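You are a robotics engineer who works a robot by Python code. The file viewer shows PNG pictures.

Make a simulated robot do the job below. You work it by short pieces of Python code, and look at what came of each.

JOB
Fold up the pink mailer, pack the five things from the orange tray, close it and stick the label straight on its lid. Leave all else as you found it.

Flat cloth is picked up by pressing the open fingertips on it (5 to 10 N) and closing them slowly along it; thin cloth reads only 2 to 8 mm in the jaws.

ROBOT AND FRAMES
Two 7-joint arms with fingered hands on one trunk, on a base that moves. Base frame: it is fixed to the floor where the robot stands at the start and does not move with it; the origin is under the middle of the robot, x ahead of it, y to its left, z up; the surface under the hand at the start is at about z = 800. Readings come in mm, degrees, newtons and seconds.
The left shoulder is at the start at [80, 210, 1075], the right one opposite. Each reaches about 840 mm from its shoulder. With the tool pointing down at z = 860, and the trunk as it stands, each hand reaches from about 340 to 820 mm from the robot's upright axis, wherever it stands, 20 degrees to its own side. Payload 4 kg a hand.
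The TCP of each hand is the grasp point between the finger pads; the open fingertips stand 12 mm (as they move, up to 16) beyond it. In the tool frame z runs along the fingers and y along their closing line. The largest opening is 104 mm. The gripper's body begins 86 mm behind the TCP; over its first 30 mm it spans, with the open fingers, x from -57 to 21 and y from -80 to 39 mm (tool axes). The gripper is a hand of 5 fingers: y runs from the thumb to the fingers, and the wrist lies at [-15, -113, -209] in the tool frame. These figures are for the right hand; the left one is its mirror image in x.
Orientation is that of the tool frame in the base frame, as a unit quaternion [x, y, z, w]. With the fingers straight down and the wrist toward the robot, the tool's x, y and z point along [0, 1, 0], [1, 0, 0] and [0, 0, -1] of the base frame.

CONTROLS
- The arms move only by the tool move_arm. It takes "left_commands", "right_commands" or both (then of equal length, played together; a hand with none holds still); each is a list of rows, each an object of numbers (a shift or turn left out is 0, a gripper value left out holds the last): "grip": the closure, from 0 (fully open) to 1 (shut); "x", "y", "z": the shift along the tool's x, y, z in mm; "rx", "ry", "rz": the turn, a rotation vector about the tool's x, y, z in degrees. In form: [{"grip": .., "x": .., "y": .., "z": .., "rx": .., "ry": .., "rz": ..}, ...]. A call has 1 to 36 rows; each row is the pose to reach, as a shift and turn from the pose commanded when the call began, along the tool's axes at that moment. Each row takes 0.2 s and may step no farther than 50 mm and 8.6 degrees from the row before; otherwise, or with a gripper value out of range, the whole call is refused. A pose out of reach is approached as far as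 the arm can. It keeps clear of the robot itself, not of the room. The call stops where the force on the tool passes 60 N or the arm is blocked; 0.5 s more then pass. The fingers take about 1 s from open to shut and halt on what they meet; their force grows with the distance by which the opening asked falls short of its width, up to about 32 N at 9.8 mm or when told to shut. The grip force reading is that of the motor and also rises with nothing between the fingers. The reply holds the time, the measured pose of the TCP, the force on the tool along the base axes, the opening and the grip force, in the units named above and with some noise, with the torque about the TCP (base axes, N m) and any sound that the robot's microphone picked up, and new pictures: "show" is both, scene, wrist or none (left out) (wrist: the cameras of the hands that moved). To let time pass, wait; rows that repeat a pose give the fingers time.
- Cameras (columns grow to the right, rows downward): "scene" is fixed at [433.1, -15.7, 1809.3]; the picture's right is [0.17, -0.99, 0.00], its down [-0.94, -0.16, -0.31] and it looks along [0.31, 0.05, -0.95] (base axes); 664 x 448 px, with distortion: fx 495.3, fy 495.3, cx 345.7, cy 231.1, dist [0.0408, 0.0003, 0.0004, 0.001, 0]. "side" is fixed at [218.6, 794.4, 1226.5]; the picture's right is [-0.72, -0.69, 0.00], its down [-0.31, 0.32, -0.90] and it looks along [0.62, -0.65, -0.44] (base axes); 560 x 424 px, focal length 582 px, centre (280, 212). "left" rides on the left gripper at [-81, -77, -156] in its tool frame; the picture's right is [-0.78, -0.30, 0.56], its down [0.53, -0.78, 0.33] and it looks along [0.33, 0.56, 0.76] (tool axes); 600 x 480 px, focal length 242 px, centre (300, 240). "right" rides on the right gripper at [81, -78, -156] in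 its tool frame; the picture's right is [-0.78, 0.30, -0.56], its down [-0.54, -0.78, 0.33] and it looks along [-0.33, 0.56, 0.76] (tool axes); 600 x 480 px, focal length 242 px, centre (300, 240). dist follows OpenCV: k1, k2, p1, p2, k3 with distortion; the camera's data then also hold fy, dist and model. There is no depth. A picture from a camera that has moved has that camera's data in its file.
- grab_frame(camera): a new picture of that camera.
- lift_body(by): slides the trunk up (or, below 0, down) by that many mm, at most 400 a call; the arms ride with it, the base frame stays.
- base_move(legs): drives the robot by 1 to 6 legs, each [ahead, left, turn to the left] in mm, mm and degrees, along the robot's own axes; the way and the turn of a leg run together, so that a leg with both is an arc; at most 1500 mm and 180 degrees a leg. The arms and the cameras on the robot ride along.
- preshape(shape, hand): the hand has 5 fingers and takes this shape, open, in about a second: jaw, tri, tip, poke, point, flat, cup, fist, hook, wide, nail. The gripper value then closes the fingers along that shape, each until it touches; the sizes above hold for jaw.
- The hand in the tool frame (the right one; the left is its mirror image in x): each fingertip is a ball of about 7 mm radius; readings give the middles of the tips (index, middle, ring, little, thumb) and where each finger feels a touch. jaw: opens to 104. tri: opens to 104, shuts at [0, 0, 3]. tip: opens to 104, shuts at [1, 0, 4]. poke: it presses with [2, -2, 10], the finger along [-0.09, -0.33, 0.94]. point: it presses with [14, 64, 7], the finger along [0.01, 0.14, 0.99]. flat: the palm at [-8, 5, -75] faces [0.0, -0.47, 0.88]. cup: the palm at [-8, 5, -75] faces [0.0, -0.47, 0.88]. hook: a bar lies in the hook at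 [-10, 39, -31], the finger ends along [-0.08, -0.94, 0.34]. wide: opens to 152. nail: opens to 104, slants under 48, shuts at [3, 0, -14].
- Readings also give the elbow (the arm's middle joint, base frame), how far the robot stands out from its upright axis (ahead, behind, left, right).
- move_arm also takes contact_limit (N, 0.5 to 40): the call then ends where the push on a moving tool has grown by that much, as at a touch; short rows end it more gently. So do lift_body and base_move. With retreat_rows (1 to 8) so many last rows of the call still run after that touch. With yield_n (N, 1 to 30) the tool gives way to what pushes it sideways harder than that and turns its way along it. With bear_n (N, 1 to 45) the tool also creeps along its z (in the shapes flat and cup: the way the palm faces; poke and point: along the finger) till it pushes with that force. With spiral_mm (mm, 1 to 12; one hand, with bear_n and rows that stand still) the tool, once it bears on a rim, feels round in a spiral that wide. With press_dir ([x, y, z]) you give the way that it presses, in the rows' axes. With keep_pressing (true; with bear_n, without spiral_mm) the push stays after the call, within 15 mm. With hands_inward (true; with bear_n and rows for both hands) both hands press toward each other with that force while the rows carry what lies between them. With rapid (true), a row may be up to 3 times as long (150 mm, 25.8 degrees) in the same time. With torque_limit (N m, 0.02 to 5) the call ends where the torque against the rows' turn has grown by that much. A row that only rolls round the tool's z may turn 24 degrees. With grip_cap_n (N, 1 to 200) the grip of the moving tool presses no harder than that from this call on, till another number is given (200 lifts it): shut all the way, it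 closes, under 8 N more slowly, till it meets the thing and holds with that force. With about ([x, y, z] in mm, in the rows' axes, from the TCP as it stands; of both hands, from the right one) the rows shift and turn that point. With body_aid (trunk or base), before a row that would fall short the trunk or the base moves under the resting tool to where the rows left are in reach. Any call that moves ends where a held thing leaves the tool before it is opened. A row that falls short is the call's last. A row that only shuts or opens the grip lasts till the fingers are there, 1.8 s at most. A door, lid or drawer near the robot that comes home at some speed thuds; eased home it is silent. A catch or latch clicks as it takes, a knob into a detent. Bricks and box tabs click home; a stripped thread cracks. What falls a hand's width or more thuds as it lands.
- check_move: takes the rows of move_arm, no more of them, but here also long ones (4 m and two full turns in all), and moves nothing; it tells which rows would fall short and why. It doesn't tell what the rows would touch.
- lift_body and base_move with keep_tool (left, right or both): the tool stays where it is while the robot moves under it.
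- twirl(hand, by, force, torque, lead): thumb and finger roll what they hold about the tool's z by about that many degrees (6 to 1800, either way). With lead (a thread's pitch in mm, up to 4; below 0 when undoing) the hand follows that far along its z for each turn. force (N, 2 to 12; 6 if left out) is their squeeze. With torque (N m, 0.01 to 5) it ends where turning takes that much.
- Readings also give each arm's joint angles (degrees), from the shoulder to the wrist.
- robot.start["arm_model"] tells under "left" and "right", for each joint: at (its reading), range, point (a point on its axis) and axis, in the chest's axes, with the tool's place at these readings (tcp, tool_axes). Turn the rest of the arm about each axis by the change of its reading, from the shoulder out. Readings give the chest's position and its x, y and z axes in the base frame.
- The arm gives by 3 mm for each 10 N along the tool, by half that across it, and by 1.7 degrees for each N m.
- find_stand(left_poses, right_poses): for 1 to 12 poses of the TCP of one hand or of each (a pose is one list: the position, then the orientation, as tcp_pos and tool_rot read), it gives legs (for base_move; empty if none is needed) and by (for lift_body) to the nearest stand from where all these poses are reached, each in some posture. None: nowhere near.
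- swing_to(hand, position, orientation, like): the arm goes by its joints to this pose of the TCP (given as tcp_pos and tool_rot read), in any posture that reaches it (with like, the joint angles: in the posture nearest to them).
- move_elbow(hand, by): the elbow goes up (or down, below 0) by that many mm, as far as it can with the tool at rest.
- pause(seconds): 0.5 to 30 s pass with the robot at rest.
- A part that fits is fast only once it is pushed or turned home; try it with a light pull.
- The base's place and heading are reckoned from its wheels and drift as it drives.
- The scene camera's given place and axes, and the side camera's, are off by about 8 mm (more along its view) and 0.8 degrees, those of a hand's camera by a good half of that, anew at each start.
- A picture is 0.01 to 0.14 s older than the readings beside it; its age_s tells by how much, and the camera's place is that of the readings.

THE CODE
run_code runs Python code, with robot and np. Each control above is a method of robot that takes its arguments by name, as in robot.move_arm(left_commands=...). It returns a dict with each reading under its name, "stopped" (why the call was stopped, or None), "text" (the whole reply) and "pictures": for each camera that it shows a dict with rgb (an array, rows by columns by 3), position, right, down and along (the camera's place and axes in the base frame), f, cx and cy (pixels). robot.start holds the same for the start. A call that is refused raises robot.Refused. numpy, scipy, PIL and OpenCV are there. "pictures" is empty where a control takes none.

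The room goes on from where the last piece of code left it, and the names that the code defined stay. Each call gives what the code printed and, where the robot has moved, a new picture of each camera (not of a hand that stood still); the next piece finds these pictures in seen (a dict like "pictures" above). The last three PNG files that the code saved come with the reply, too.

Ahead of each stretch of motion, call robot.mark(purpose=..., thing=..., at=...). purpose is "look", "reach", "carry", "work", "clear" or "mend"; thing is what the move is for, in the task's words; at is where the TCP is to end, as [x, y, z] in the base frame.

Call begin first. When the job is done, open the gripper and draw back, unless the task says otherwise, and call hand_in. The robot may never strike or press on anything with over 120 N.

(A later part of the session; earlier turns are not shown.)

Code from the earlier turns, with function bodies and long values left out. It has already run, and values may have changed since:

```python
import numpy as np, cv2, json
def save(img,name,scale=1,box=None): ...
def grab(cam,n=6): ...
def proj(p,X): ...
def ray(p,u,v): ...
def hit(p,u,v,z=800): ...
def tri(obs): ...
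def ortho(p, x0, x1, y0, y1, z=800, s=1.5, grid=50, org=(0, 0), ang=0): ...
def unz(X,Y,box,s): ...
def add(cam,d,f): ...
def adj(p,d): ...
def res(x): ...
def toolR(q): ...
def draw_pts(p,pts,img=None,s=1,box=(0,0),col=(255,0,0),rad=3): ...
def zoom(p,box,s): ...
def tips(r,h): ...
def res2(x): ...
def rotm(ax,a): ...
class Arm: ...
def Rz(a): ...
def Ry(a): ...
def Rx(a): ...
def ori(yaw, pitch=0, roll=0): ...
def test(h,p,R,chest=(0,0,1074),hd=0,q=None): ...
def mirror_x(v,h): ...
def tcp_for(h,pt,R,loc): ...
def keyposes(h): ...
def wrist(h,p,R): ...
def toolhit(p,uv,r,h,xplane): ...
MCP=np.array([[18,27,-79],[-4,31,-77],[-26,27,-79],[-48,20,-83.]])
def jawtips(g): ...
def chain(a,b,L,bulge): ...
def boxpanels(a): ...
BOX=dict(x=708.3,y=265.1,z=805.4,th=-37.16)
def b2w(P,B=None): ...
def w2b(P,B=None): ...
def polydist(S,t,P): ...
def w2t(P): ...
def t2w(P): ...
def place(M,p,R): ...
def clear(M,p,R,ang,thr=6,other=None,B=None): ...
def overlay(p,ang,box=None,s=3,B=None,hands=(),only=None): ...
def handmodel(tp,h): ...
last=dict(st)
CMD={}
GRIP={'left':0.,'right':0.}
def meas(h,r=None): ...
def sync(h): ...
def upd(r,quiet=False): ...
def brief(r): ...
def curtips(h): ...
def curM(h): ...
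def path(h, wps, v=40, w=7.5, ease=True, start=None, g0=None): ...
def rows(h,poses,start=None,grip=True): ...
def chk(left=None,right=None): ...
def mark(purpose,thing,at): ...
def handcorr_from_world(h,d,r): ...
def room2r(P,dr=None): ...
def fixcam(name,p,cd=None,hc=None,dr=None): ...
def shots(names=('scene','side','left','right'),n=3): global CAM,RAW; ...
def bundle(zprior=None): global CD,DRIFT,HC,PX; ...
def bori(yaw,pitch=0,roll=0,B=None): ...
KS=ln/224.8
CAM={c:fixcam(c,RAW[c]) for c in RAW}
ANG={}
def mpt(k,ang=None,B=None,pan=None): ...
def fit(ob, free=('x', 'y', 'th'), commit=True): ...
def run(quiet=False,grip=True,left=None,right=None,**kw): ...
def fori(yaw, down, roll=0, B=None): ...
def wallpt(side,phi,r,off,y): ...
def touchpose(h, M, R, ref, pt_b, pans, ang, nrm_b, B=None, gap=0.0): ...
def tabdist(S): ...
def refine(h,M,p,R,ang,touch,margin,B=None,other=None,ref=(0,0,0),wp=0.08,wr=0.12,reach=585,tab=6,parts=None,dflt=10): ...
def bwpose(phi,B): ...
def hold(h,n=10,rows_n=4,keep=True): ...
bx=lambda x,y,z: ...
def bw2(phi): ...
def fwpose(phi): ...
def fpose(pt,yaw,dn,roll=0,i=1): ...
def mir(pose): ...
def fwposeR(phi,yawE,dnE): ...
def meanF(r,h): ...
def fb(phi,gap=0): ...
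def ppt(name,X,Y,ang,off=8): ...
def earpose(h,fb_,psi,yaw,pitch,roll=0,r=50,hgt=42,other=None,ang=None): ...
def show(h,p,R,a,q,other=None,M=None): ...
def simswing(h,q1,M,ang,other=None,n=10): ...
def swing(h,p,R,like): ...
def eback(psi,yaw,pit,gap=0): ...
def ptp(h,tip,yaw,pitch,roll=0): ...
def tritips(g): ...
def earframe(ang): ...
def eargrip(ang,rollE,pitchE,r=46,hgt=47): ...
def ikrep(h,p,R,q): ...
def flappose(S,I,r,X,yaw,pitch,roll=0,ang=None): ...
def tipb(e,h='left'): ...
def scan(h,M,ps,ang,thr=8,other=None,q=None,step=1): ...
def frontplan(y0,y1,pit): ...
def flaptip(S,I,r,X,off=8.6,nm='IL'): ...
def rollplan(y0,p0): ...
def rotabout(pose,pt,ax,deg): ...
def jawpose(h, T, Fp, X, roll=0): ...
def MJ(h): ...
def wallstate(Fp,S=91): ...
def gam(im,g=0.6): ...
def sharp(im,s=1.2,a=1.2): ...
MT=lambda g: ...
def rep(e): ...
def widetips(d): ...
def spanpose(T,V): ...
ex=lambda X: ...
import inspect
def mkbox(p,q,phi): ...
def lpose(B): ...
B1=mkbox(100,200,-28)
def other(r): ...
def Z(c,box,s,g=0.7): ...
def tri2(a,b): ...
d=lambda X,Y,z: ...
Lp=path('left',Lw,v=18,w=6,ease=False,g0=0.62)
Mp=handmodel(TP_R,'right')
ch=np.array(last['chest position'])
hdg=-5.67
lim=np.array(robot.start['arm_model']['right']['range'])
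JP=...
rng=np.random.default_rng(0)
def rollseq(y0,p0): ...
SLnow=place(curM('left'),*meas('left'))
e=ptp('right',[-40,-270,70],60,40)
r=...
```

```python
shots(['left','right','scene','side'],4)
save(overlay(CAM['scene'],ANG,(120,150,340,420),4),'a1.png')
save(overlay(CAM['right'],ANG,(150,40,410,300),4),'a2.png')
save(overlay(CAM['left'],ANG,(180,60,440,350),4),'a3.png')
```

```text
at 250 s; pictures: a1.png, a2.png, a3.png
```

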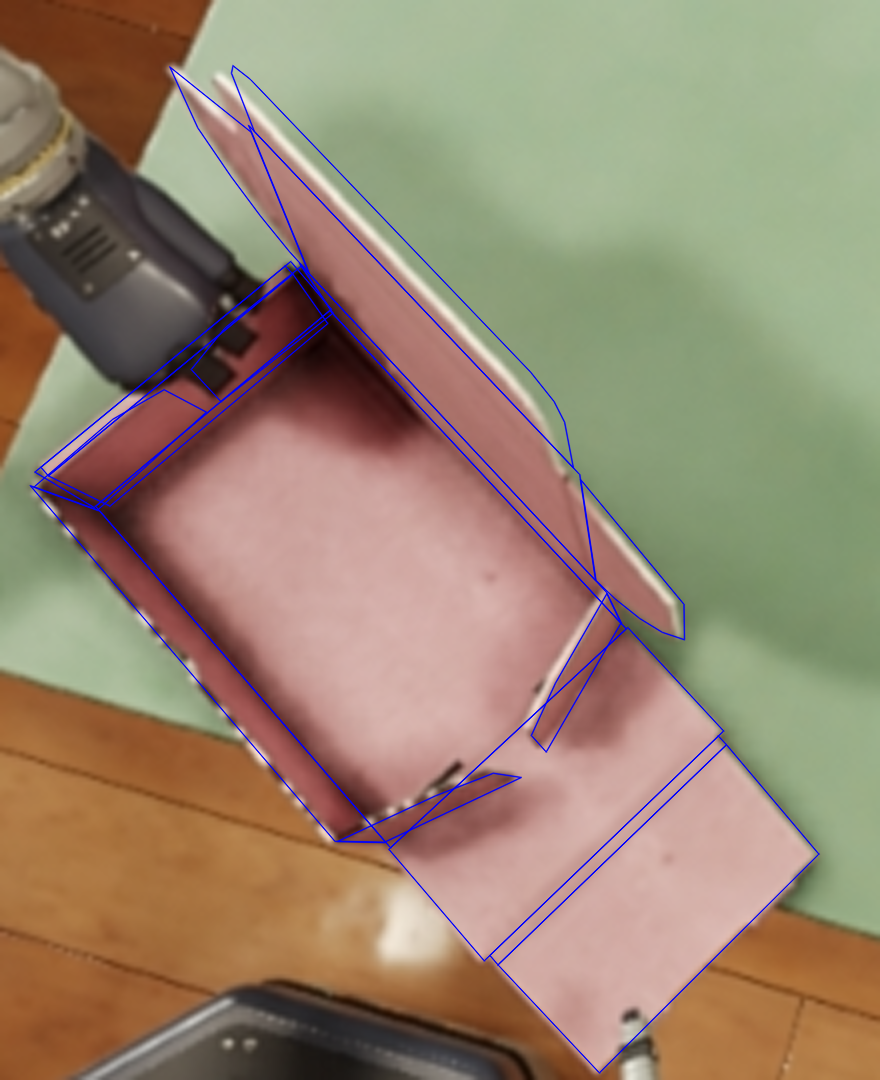

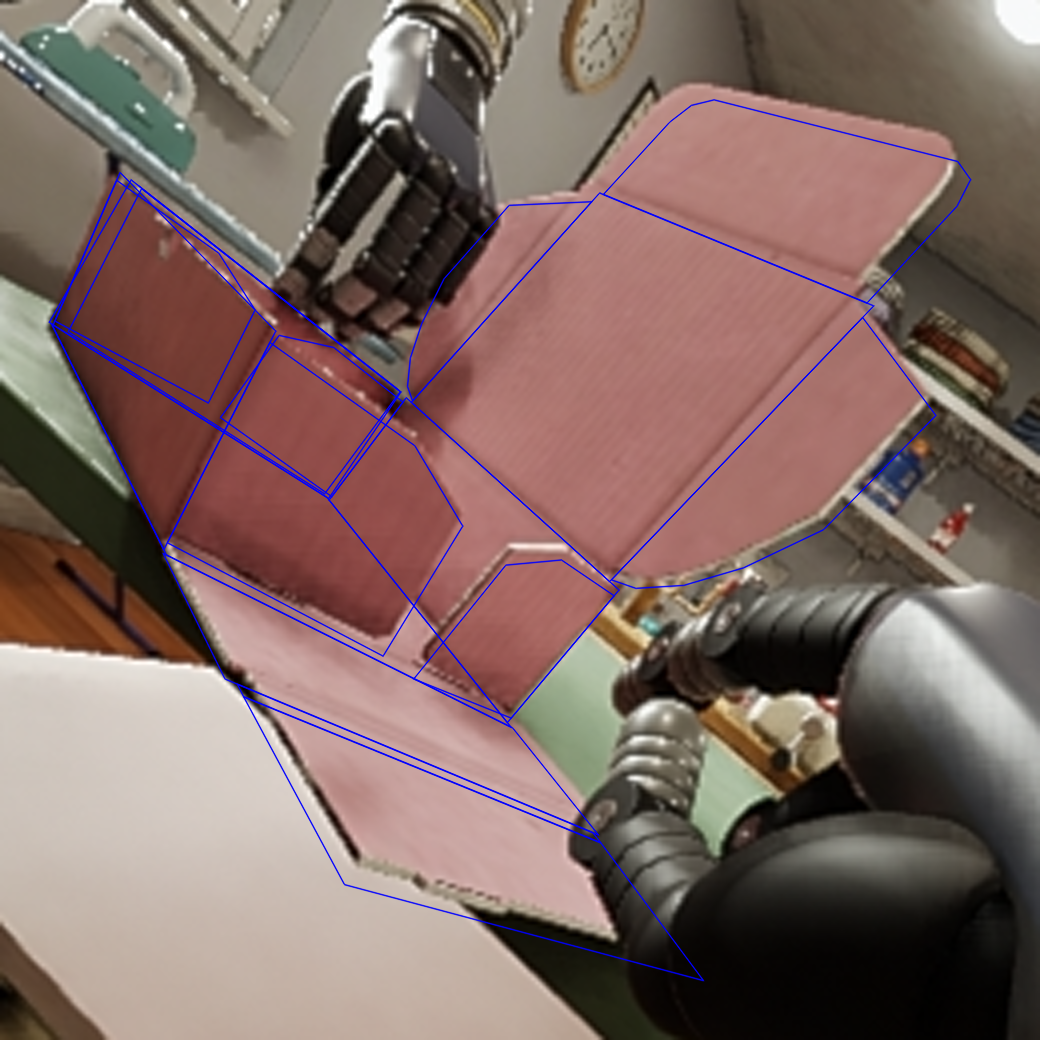

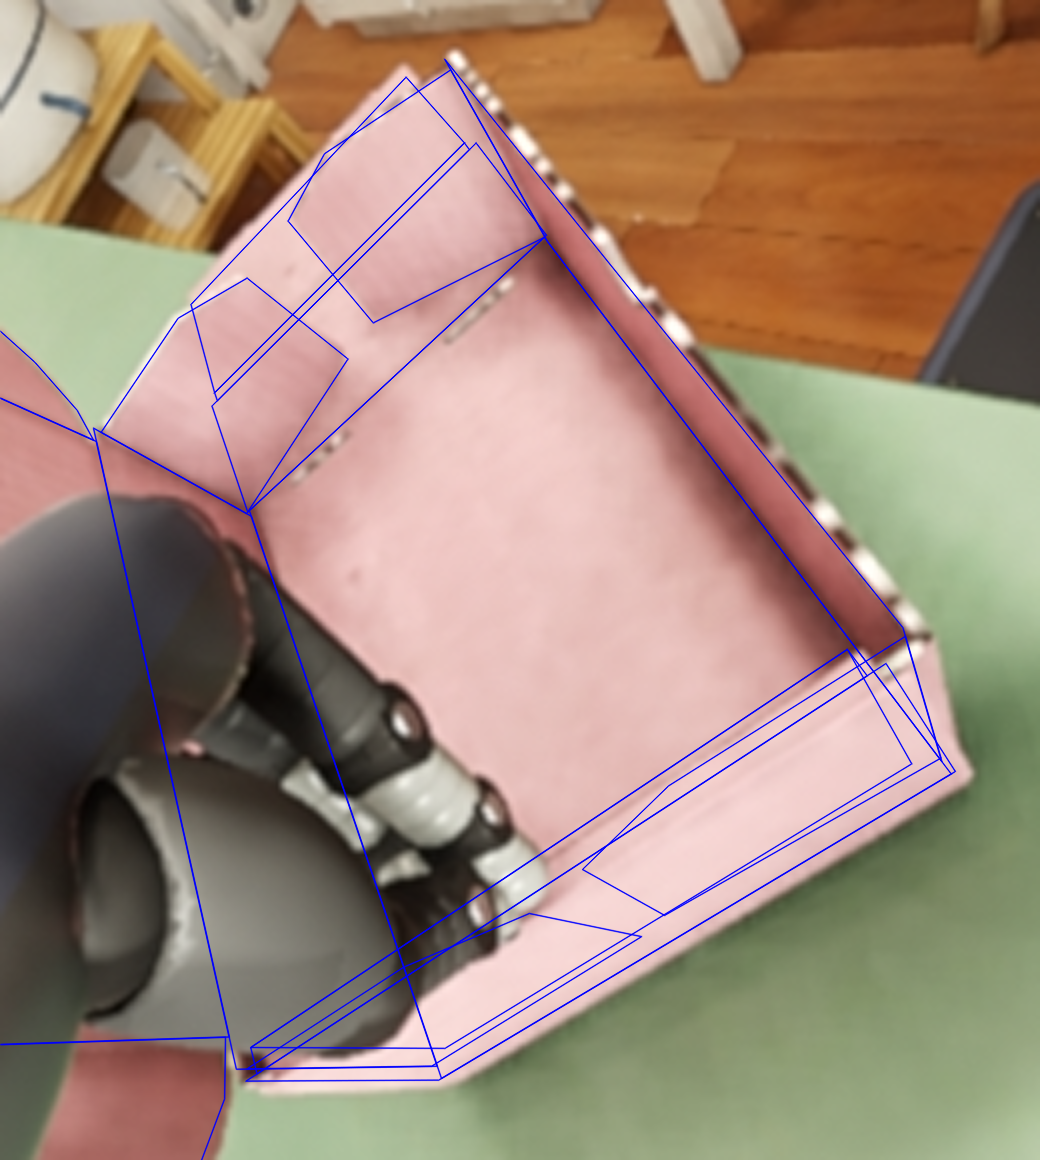

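```python
sync('left'); sync('right'); pL,RL=CMD['left']
Lw=[(b2w([3,112,104]),bori(-88,-2),0.9),(b2w([0,85,108]),bori(-62,-1),0.6),(b2w([-2,58,85]),bori(-30,-1),0.38),(b2w([-2,46,45]),bori(-6,-1),0.3),(b2w([-2,44,15]),bori(2,-1),0.3)]
Lp=path('left',Lw,v=32,w=7.8,g0=1.0)
Rw=[ptp('right',[-40,-296,30],58,52),ptp('right',[-44,-300,-6],56,62),ptp('right',[-38,-282,-25],56,66),ptp('right',[-22,-242,-21],56,66)]
Rp=path('right',Rw,v=22,w=4)
print(len(Lp),len(Rp))
scan('left',MJ('left'),Lp,ANG,7,step=3)
scan('right',Mp,Rp,ANG,6,step=3)
RP=[];AS=[]
for S,I,yaw,pitch,X in [(3,2,56,66,-22),(20,9,61,65,-22),(40,15,69,62,-21),(57,19,76,59,-19),(72,21,83,55,-16),(86,23,88,50,-13)]:
    a=dict(ANG,SR=S,IR=I); pt,n=ppt('IR',X/KS,-(197+36/KS),a,8.6); RP.append(ptp('right',pt,yaw,pitch)); AS.append(a)
chk(left=Lp,right=Rp)
chk(right=Rp+path('right',RP+JP,start=Rp[-1][:2]))
```

```text
14 10
0 [3, 113, 97] [9, 77, -58, 42, 93, -100, -87]  
3 [1, 91, 107] [19, 77, -68, 60, 98, -84, -59]  
6 [-1, 71, 96] [24, 73, -70, 76, 86, -72, -30]  
9 [-2, 55, 74] [25, 69, -75, 87, 67, -67, 3]  
12 [-2, 45, 29] [23, 63, -80, 91, 43, -69, 34]  
13 [-2, 44, 15] [22, 60, -80, 91, 39, -70, 38]  base-mf3:3 TABLE-mf3:5
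0 [-53, -324, 19] [-1, -31, 59, 109, 105, -83, -87]  
3 [-49, -336, -30] [2, -27, 56, 90, 114, -89, -104]  
6 [-44, -319, -77] [5, -20, 52, 71, 118, -96, -119]  
8 [-29, -281, -82] [14, -17, 40, 71, 116, -93, -121]  IR-ff2:5
9 [-25, -271, -81] [18, -16, 35, 72, 115, -91, -121]  IR-ff1:3
check: every row is in reach
left fingertips at the last pose, as now bent (base frame): [[607.0, 337.0, 800.0], [617.0, 351.0, 801.0], [627.0, 365.0, 803.0], [637.0, 376.0, 815.0], [609.0, 346.0, 801.0]]
right fingertips at the last pose, as now bent (base frame): [[428.0, 116.0, 780.0], [361.0, 65.0, 740.0], [360.0, 49.0, 740.0], [361.0, 36.0, 741.0], [392.0, 106.0, 762.0]]
check: every row is in reach
right fingertips at the last pose, as now bent (base frame): [[554.0, 261.0, 832.0], [537.0, 196.0, 896.0], [548.0, 186.0, 903.0], [558.0, 179.0, 907.0], [534.0, 240.0, 862.0]]
at 250 s; pictures: scene, side
```

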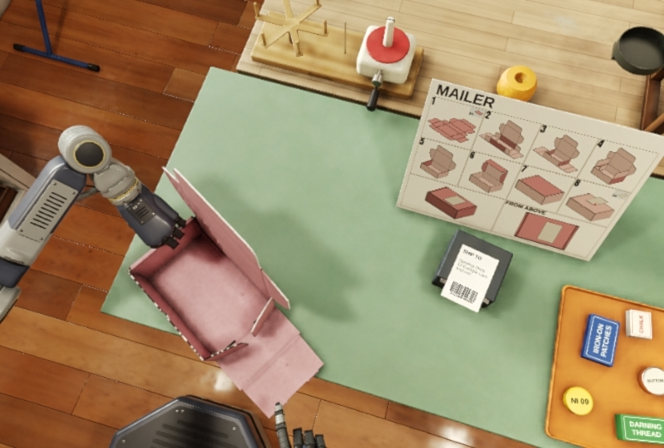

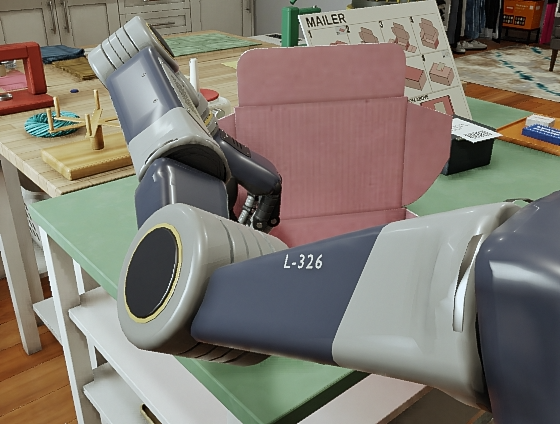

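```python
import re,ast
def sync2(h,quiet=False):
    # the pose that the arm is really commanded to, from check_move's fingertips for long probe shifts
    def tp(**row):
        t=robot.check_move(**{h+'_commands':[row]})['text']
        m=re.search(h+r' fingertips at the last pose[^:]*: (\[\[.*\]\])',t); return np.array(ast.literal_eval(m.group(1)))
    T0=tp(x=0); p,R=meas(h)
    loc=np.array(last[h+'_fingertips'])
    c=(T0-loc@R.T).mean(0)
    if not quiet: print(h,'commanded - measured',np.round(c-p,1))
    CMD[h]=(c,R); return c-p
sync2('left'); sync2('right')
```

```text
left commanded - measured [  2.3   5.1 -14.9]
right commanded - measured [2.6 0.4 1.3]
at 250 s; pictures: scene, side
```

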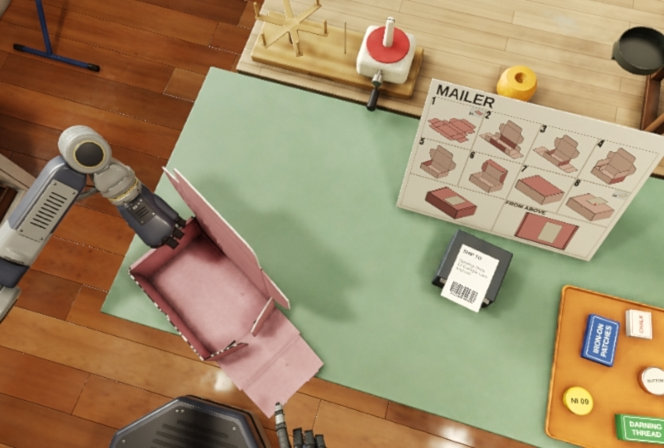

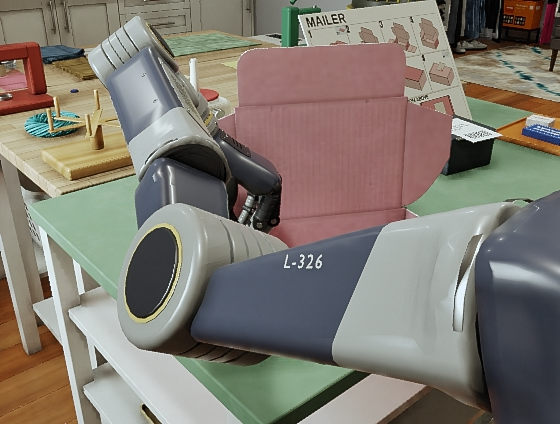

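```python
nog=lambda ps:[(p,R,None) for p,R,*_ in ps]
Lw=[(b2w([3,116,102]),bori(-91,-2),0.95)]+Lw[1:]
Lp=path('left',Lw,v=32,w=7.8,g0=1.0)
Rp=nog(path('right',Rw,v=16,w=3))
print(len(Lp),len(Rp))
mark('reach','base of the mailer (to hold it down) and the underside of its right flap',Lp[-1][0])
r=run(left=Lp,right=Rp); other(r)
print('left tips',np.round([w2b(t) for t in tips(last,'left')],1))
if not r['bad']:
    mark('work','base of the mailer: hold it down',b2w([-2,44,10]))
    r=hold('left',20); other(r)
    print('left tips',np.round([w2b(t) for t in tips(last,'left')],1))
```

```text
15 14
t 253.8 stopped: None
  left box [-1.5 44.7 14.5] w [609.7, 336.6, 817.0] F [0.1, -0.2, -0.6] gap 73.4 gf 0.0 elb [361.0, 605.6, 872.6]
  right box [ -26.8 -270.8  -81.3] w [405.8, 94.6, 721.2] F [0.5, -0.2, 0.2] gap 95.9 gf 0.0 elb [50.2, 224.4, 841.5]
  > left joints allow a turn about the tool's z of: [130.0, -80.0]
  > right joints allow a turn about the tool's z of: [40.0, -80.0]
[]
left tips [[ 41.6  40.5   9.4]
 [ 41.3  57.5   9.6]
 [ 41.5  73.7  12.6]
 [ 41.8  88.1  26.7]
 [-45.5  43.6  12.8]]
t 254.9 stopped: None
  left box [-0.4 43.  12.1] w [609.7, 334.6, 814.6] F [-1.0, 0.0, 19.0] gap 72.4 gf 0.0 elb [354.0, 608.0, 868.3]
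  right box [ -26.  -272.4  -81.2] w [405.5, 92.8, 721.3] F [0.8, -0.1, -0.3] gap 95.9 gf 0.1 elb [49.3, 223.4, 844.3]
  > left_mean force: [-0.54, 1.05, 11.86]
  > left_still pressing with: 20
  > left_touch: [[-10.2, 45.5, 10.9], [8.4, 41.6, 10.9], -, -, [-4.2, -50.2, 10.7]]
  > right_mean force: [0.06, -0.04, 0.02]
  > left joints allow a turn about the tool's z of: [130.0, -140.0]
[]
left tips [[ 42.8  38.7   8.3]
 [ 41.1  55.8   8.3]
 [ 42.8  71.9  11.5]
 [ 42.7  86.3  25.6]
 [-44.2  42.1   9.1]]
at 255 s; pictures: scene, right, left, side
```

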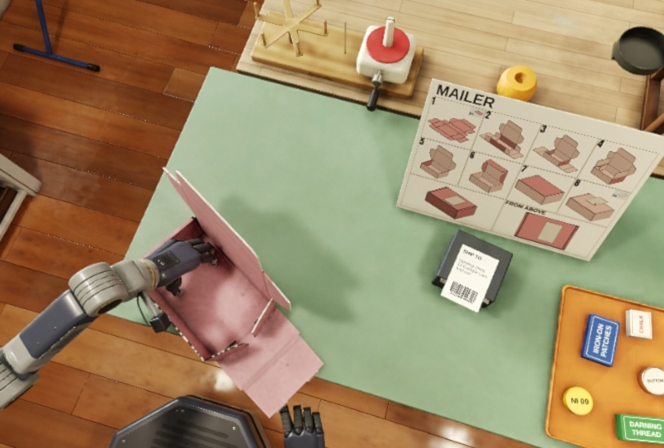

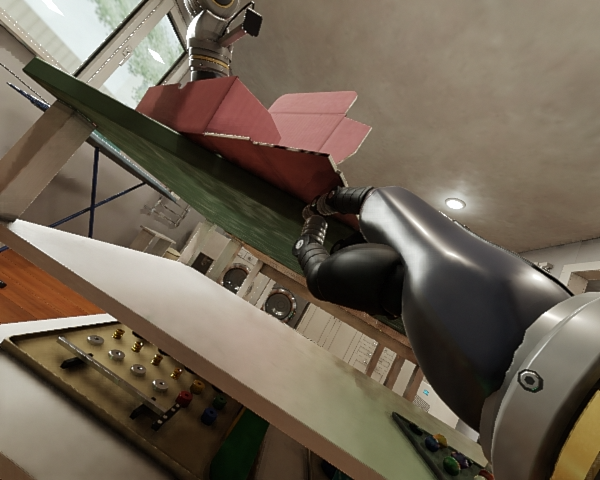

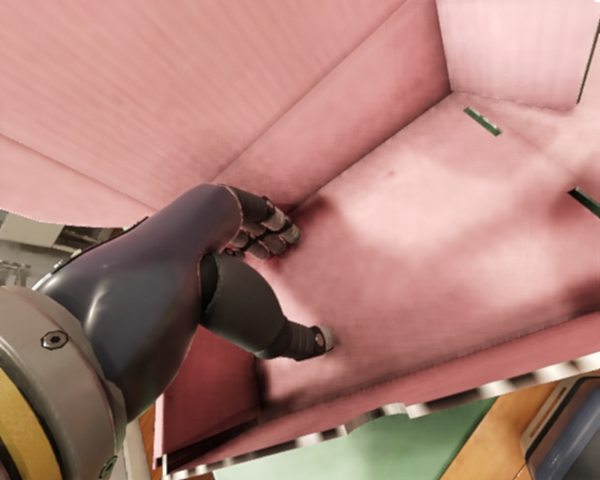

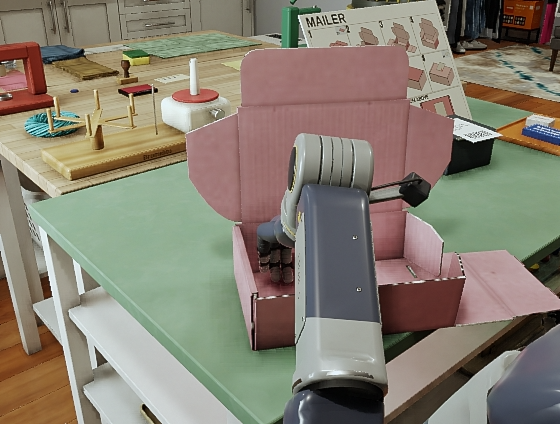

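```python
shots(['left','right','scene','side'],8)
save(Z('side',(220,210,310,360),7,0.7),'a1.png')
save(Z('left',(140,300,340,480),5,0.55),'a2.png')
save(overlay(CAM['side'],ANG,(170,30,560,370),3),'a3.png')
```

```text
at 255 s; pictures: a1.png, a2.png, a3.png
```

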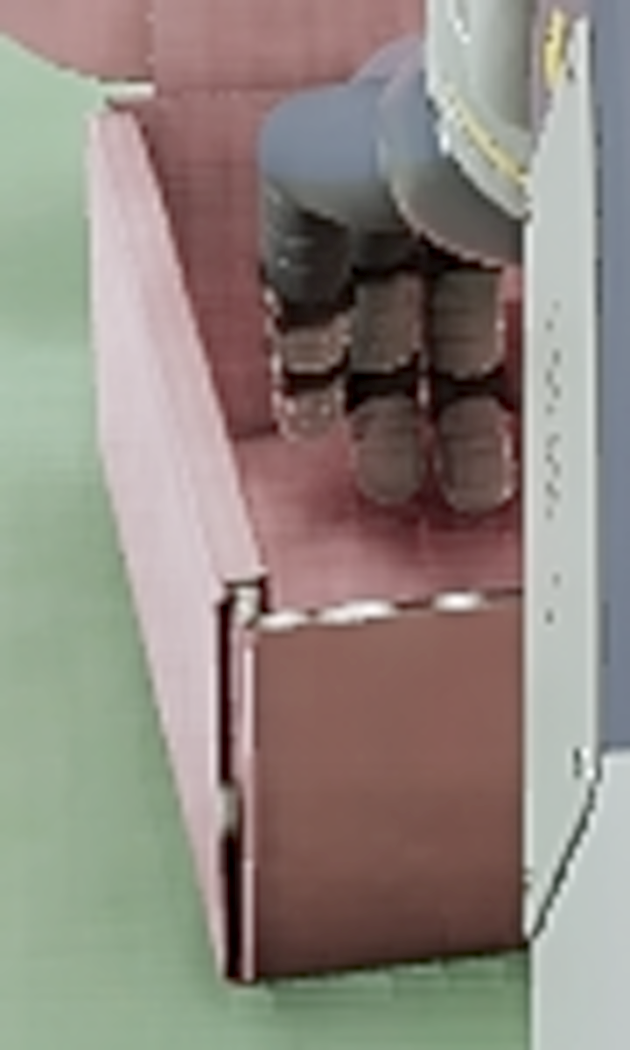

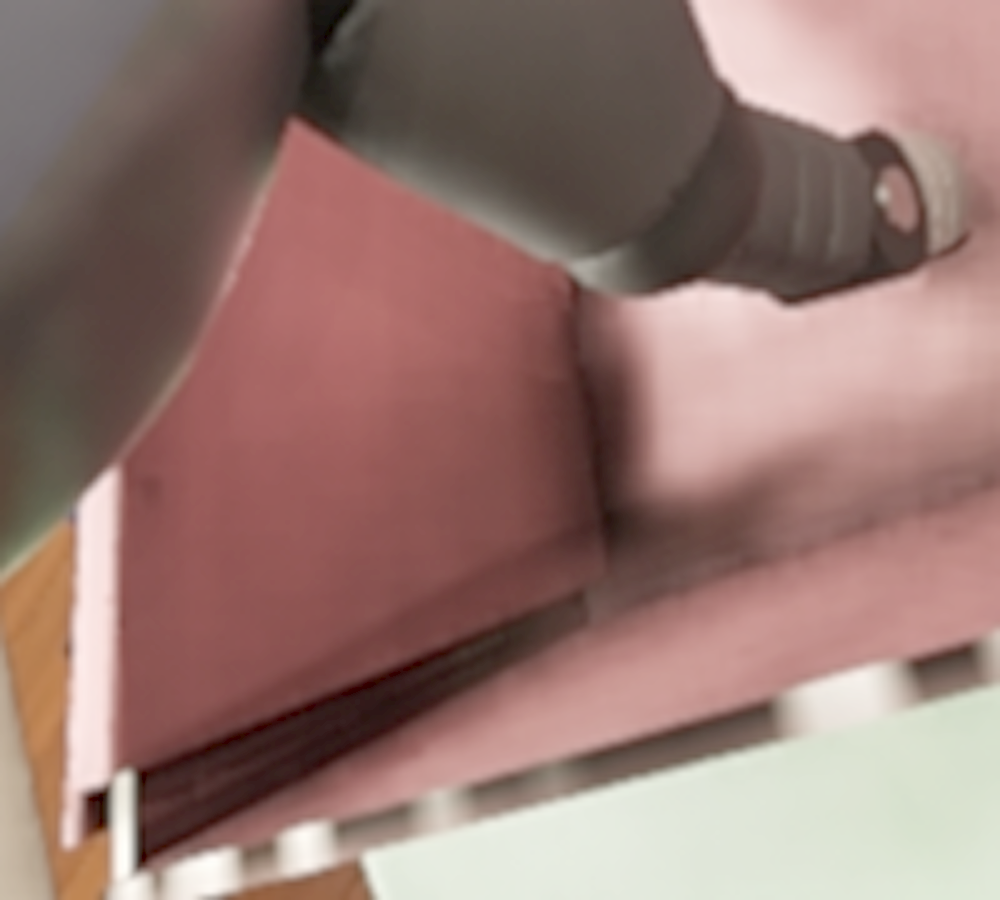

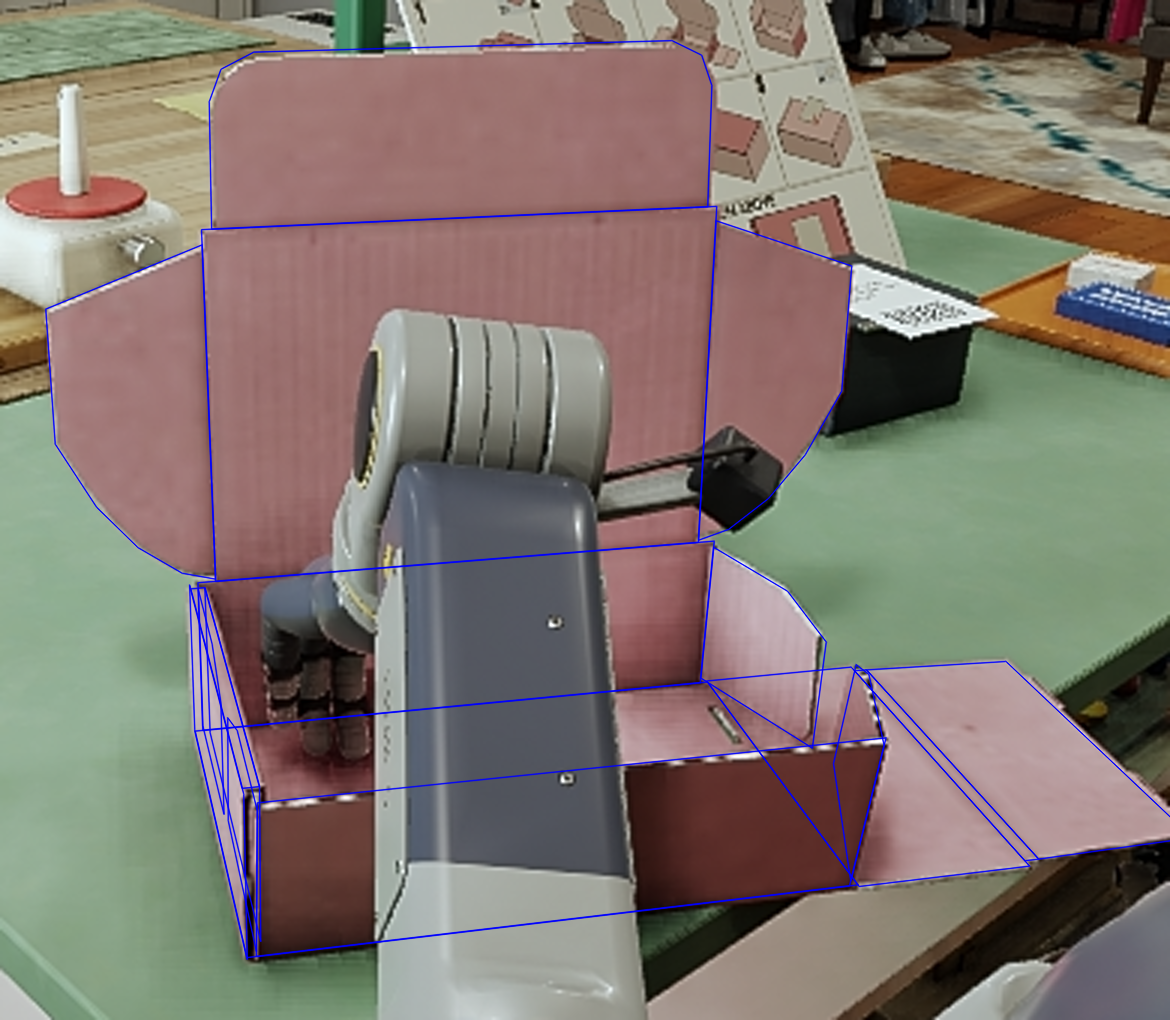

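```python
Rp=nog(path('right',RP,v=16,w=4))
print(len(Rp))
mark('work','right side wall of the mailer: fold it up against the ears',Rp[-1][0])
r=run(right=Rp,contact_limit=9); other(r)
print('tip',w2b(tips(last,'right')[0]))
shots(['left','right','scene','side'],4)
a=dict(ANG,SR=86,IR=23,eFR=86,eBR=86)
save(overlay(CAM['side'],a,(330,100,560,350),4),'a3.png')
save(overlay(CAM['scene'],a,(170,250,340,420),5),'a1.png')
```

```text
14
t 264.0 stopped: None
  left box [ 0.3 42.9 12.1] w [610.1, 334.1, 814.6] F [-0.2, 0.3, 18.8] gap 68.7 gf 0.4 elb [355.6, 606.4, 871.6]
  right box [   0.2 -165.    65.3] w [489.3, 165.0, 867.8] F [-1.0, -1.0, 1.0] gap 95.9 gf 0.1 elb [184.3, 196.6, 826.9]
  > left_still pressing with: 20
  > left_touch: [[-9.4, 45.5, 11.1], [7.6, 42.0, 10.7], -, -, [-4.2, -46.8, 11.0]]
  > right_touch: [-, -, -, -, [18.5, 25.5, -19.2]]
  > right joints allow a turn about the tool's z of: [140.0, -20.0]
[]
tip [ -11.5 -124.7  113.9]
at 264 s; pictures: scene, right, left, side, a3.png, a1.png
```

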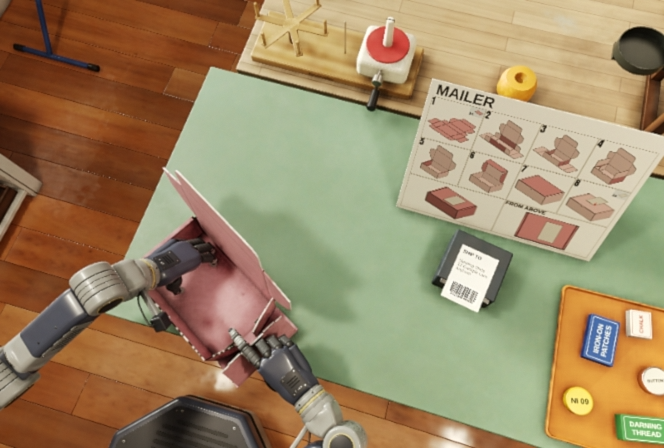

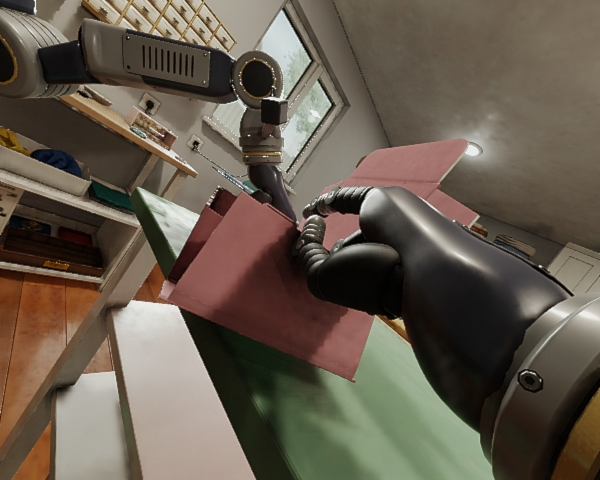

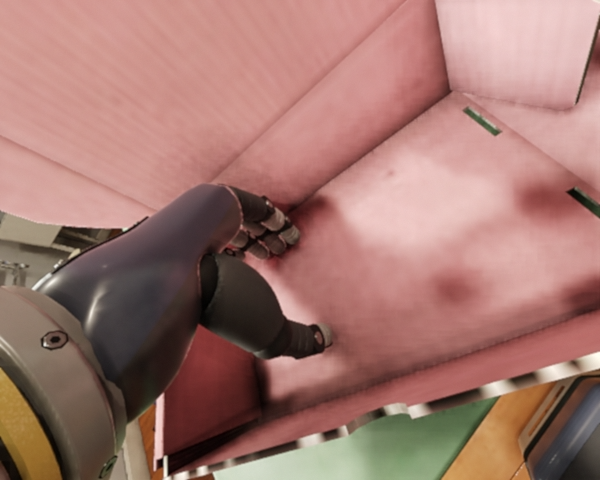

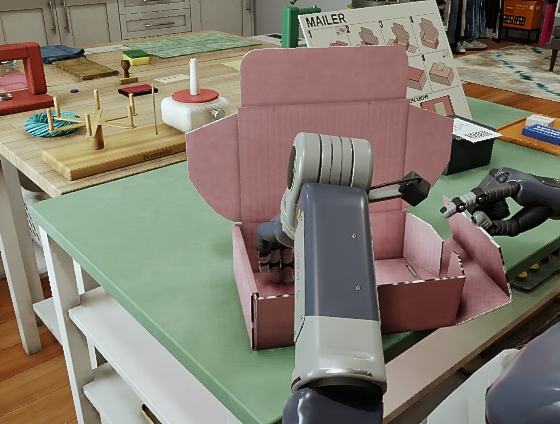

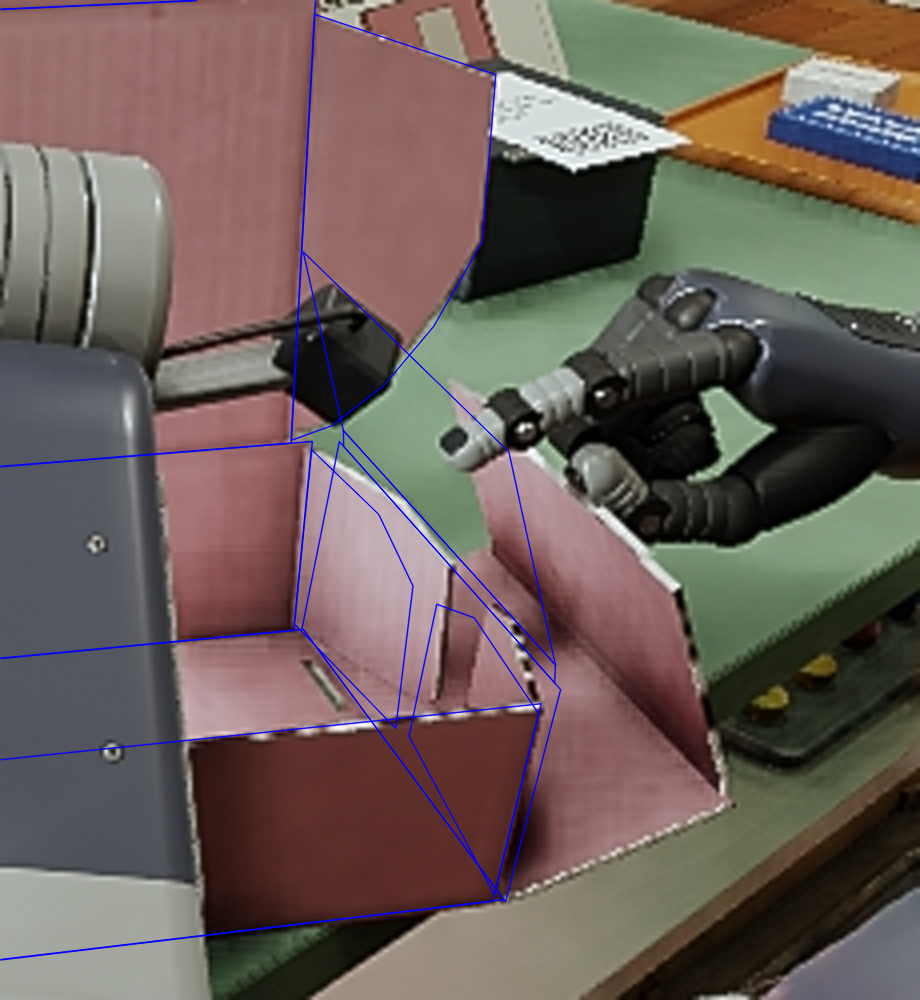

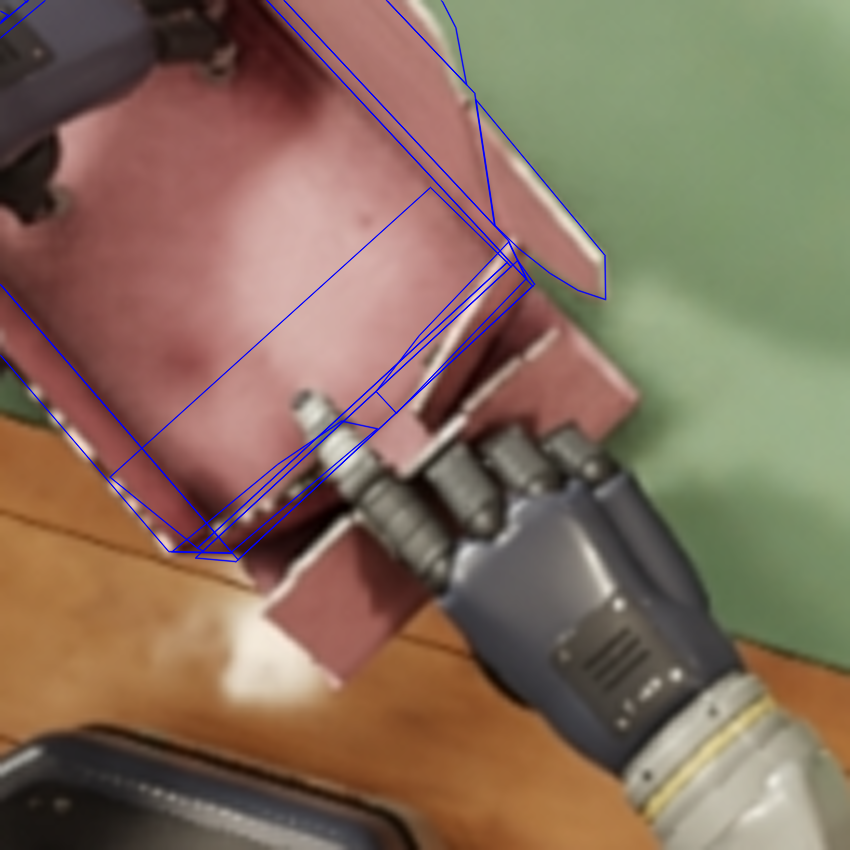

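```python
ob=[('side',(330,100,560,350),4,dict(oRF=(727,803),iRF=(678,588),iRB=(448,380),fR=(540,707),eRB=(455,568),bR=(306,445),wR=(495,75),eRF=(493,603))),
    ('scene',(170,250,340,420),5,dict(iRF=(263,612),iRB=(558,329),oRF=(340,688),oRB=(640,396),fR=(171,549),eRB=(416,410),eRB0=(428,433),wR=(604,258)))]
ANG.update(SR=22,IR=100)
fit(ob,free=('x','y','th','SR','IR','eFR','eBR','F','B','lid'),commit=True)
for k in ['eRF','eRF0','eRF2','eRB','eRB0','eRB2','iRF','oRF']: print(k,np.round(w2b(mpt(k,ANG,BOX,boxpanels(ANG))),1))
print(MCP); print(np.round([w2b(t) for t in tips(last,'right')]))
save(overlay(CAM['side'],ANG,(330,100,560,350),4),'a3.png')
save(overlay(CAM['left'],ANG,(400,0,600,240),4),'a1.png')
```

```text
{'x': 585.8, 'y': 299.4, 'th': -35.3, 'SR': 20.5, 'IR': 94.1, 'eFR': 71.9, 'eBR': 72.5, 'F': 84.1, 'B': 85.9, 'lid': -1.9} res {'si:bR': (0.1, -1.8)}
eRF [ -13.8 -140.8   61.6]
eRF0 [  -8.5 -140.8   10.8]
eRF2 [ -39.3 -132.9   72.3]
eRB [  11.5 -140.1   59.5]
eRB0 [   7.9 -140.1    8.6]
eRB2 [  36.8 -132.4   71. ]
iRF [ -72.5 -162.8   96.4]
oRF [ -79.1 -190.2   25.8]
[[ 18.  27. -79.]
 [ -4.  31. -77.]
 [-26.  27. -79.]
 [-48.  19. -84.]]
[[ -13. -125.  114.]
 [   7. -214.   96.]
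 [  22. -221.   98.]
 [  34. -225.  100.]
 [ -19. -165.  106.]]
at 264 s; pictures: a3.png, a1.png
```

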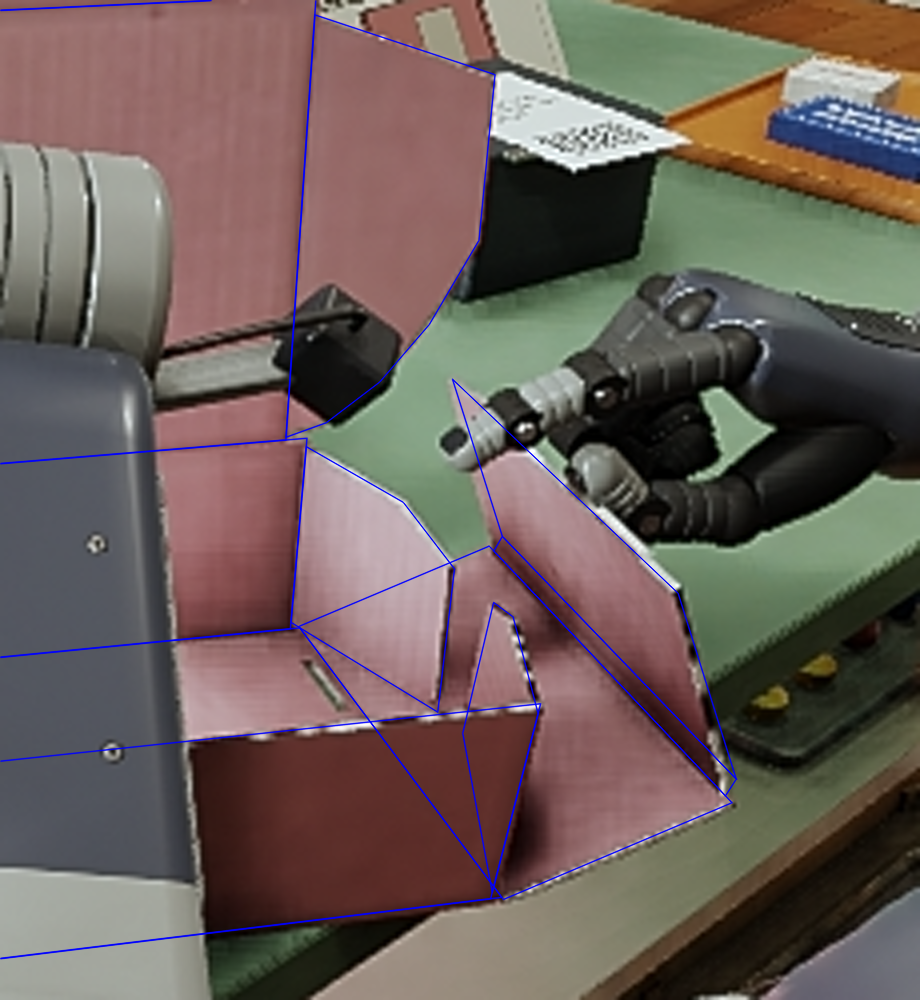

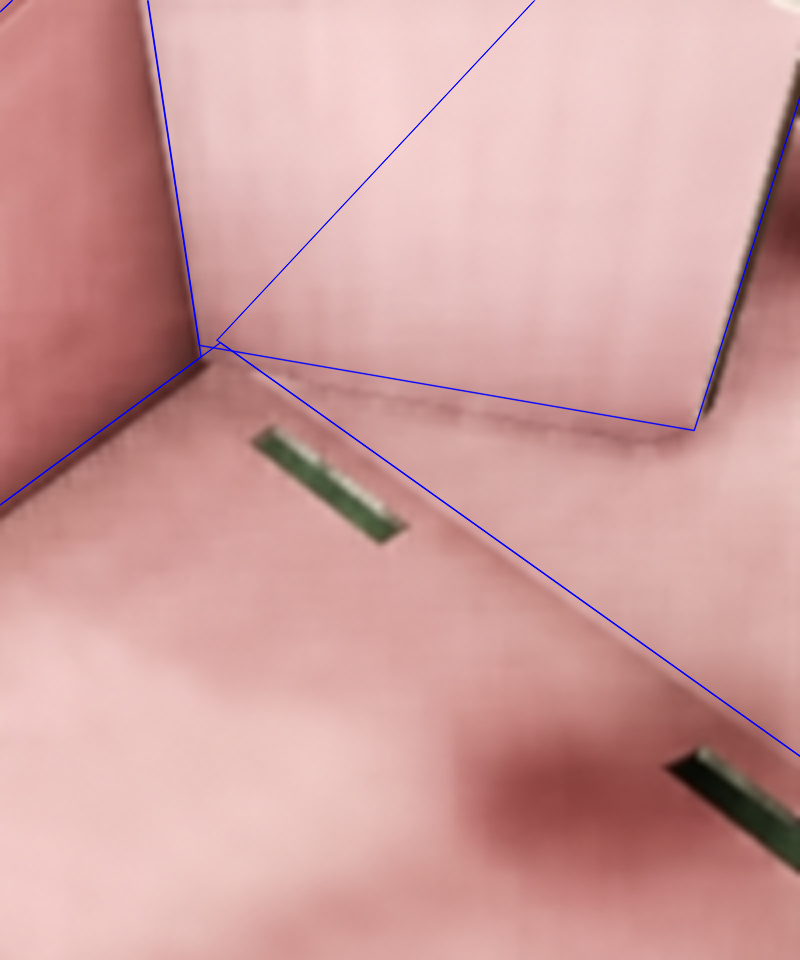

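```python
sync('right')
XT=-11.5
e0=jawpose('right',(255,94),(152,153),XT)
print(w2b(e0[0]),e0[2])
pR,RR=CMD['right']
Rp=nog(path('right',[(b2w(w2b(pR)+[-4,-20,22]),bori(89,42)),e0[:2]],v=20,w=5))
for i,e in enumerate(Rp): print(np.round(w2b(e[0])),clear(Mp,e[0],e[1],dict(ANG,SR=12,IR=52),8),'|',clear(Mp,e[0],e[1],ANG,8))
chk(right=Rp)
mark('mend','right side wall of the mailer: take a new hold to push the ears in',e0[0])
r=run(right=Rp); other(r)
if not r['bad']:
    r=upd(robot.preshape(shape='jaw',hand='right')); GRIP['right']=0.
    shots(['left','right','scene','side'],4)
    save(overlay(CAM['side'],dict(ANG,SR=12,IR=52),(330,100,560,350),4),'a3.png')
    save(overlay(CAM['scene'],dict(ANG,SR=12,IR=52),(170,250,340,420),5),'a1.png')
```

```text
[ -11.5 -204.6  126.4] 0.0028720595596984236
[  -2. -170.   71.] IR-th1:7 | 
[  -4. -180.   82.]  | 
[  -6. -189.   94.]  | 
[  -8. -195.  107.]  | 
[ -10. -201.  120.]  | 
[ -11. -205.  126.]  | 
check: every row is in reach
right fingertips at the last pose, as now bent (base frame): [[478.0, 193.0, 960.0], [447.0, 107.0, 975.0], [456.0, 94.0, 979.0], [464.0, 85.0, 982.0], [451.0, 162.0, 968.0]]
t 265.5 stopped: None
  left box [ 0.7 44.  11.6] w [611.8, 334.9, 814.1] F [-0.3, 0.7, 19.4] gap 68.6 gf 0.0 elb [356.6, 607.1, 869.9]
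  right box [ -12.2 -202.6  125.8] w [458.8, 141.0, 928.3] F [0.5, -0.5, -0.1] gap 95.9 gf 0.0 elb [217.0, 126.6, 834.8]
  > left_still pressing with: 20
  > left_touch: [[-9.4, 45.1, 10.8], [7.4, 41.9, 11.1], -, -, [-3.5, -46.8, 10.6]]
  > right joints allow a turn about the tool's z of: [100.0, -160.0]
[]
t 266.4 stopped: None
  left box [ 0.7 44.  11.6] w [611.8, 334.9, 814.1] F [-0.1, -0.8, 19.7] gap 68.6 gf 0.5 elb [356.6, 607.1, 869.9]
  right box [ -12.4 -202.4  125.5] w [458.8, 141.3, 928.0] F [-0.6, 0.1, -0.9] gap 95.7 gf 0.1 elb [215.4, 122.6, 837.4]
  > left_still pressing with: 20
  > left_touch: [[-8.9, 45.4, 10.2], [8.6, 41.1, 11.5], -, -, [-3.7, -47.0, 11.0]]
at 268 s; pictures: scene, right, side, a3.png, a1.png
```

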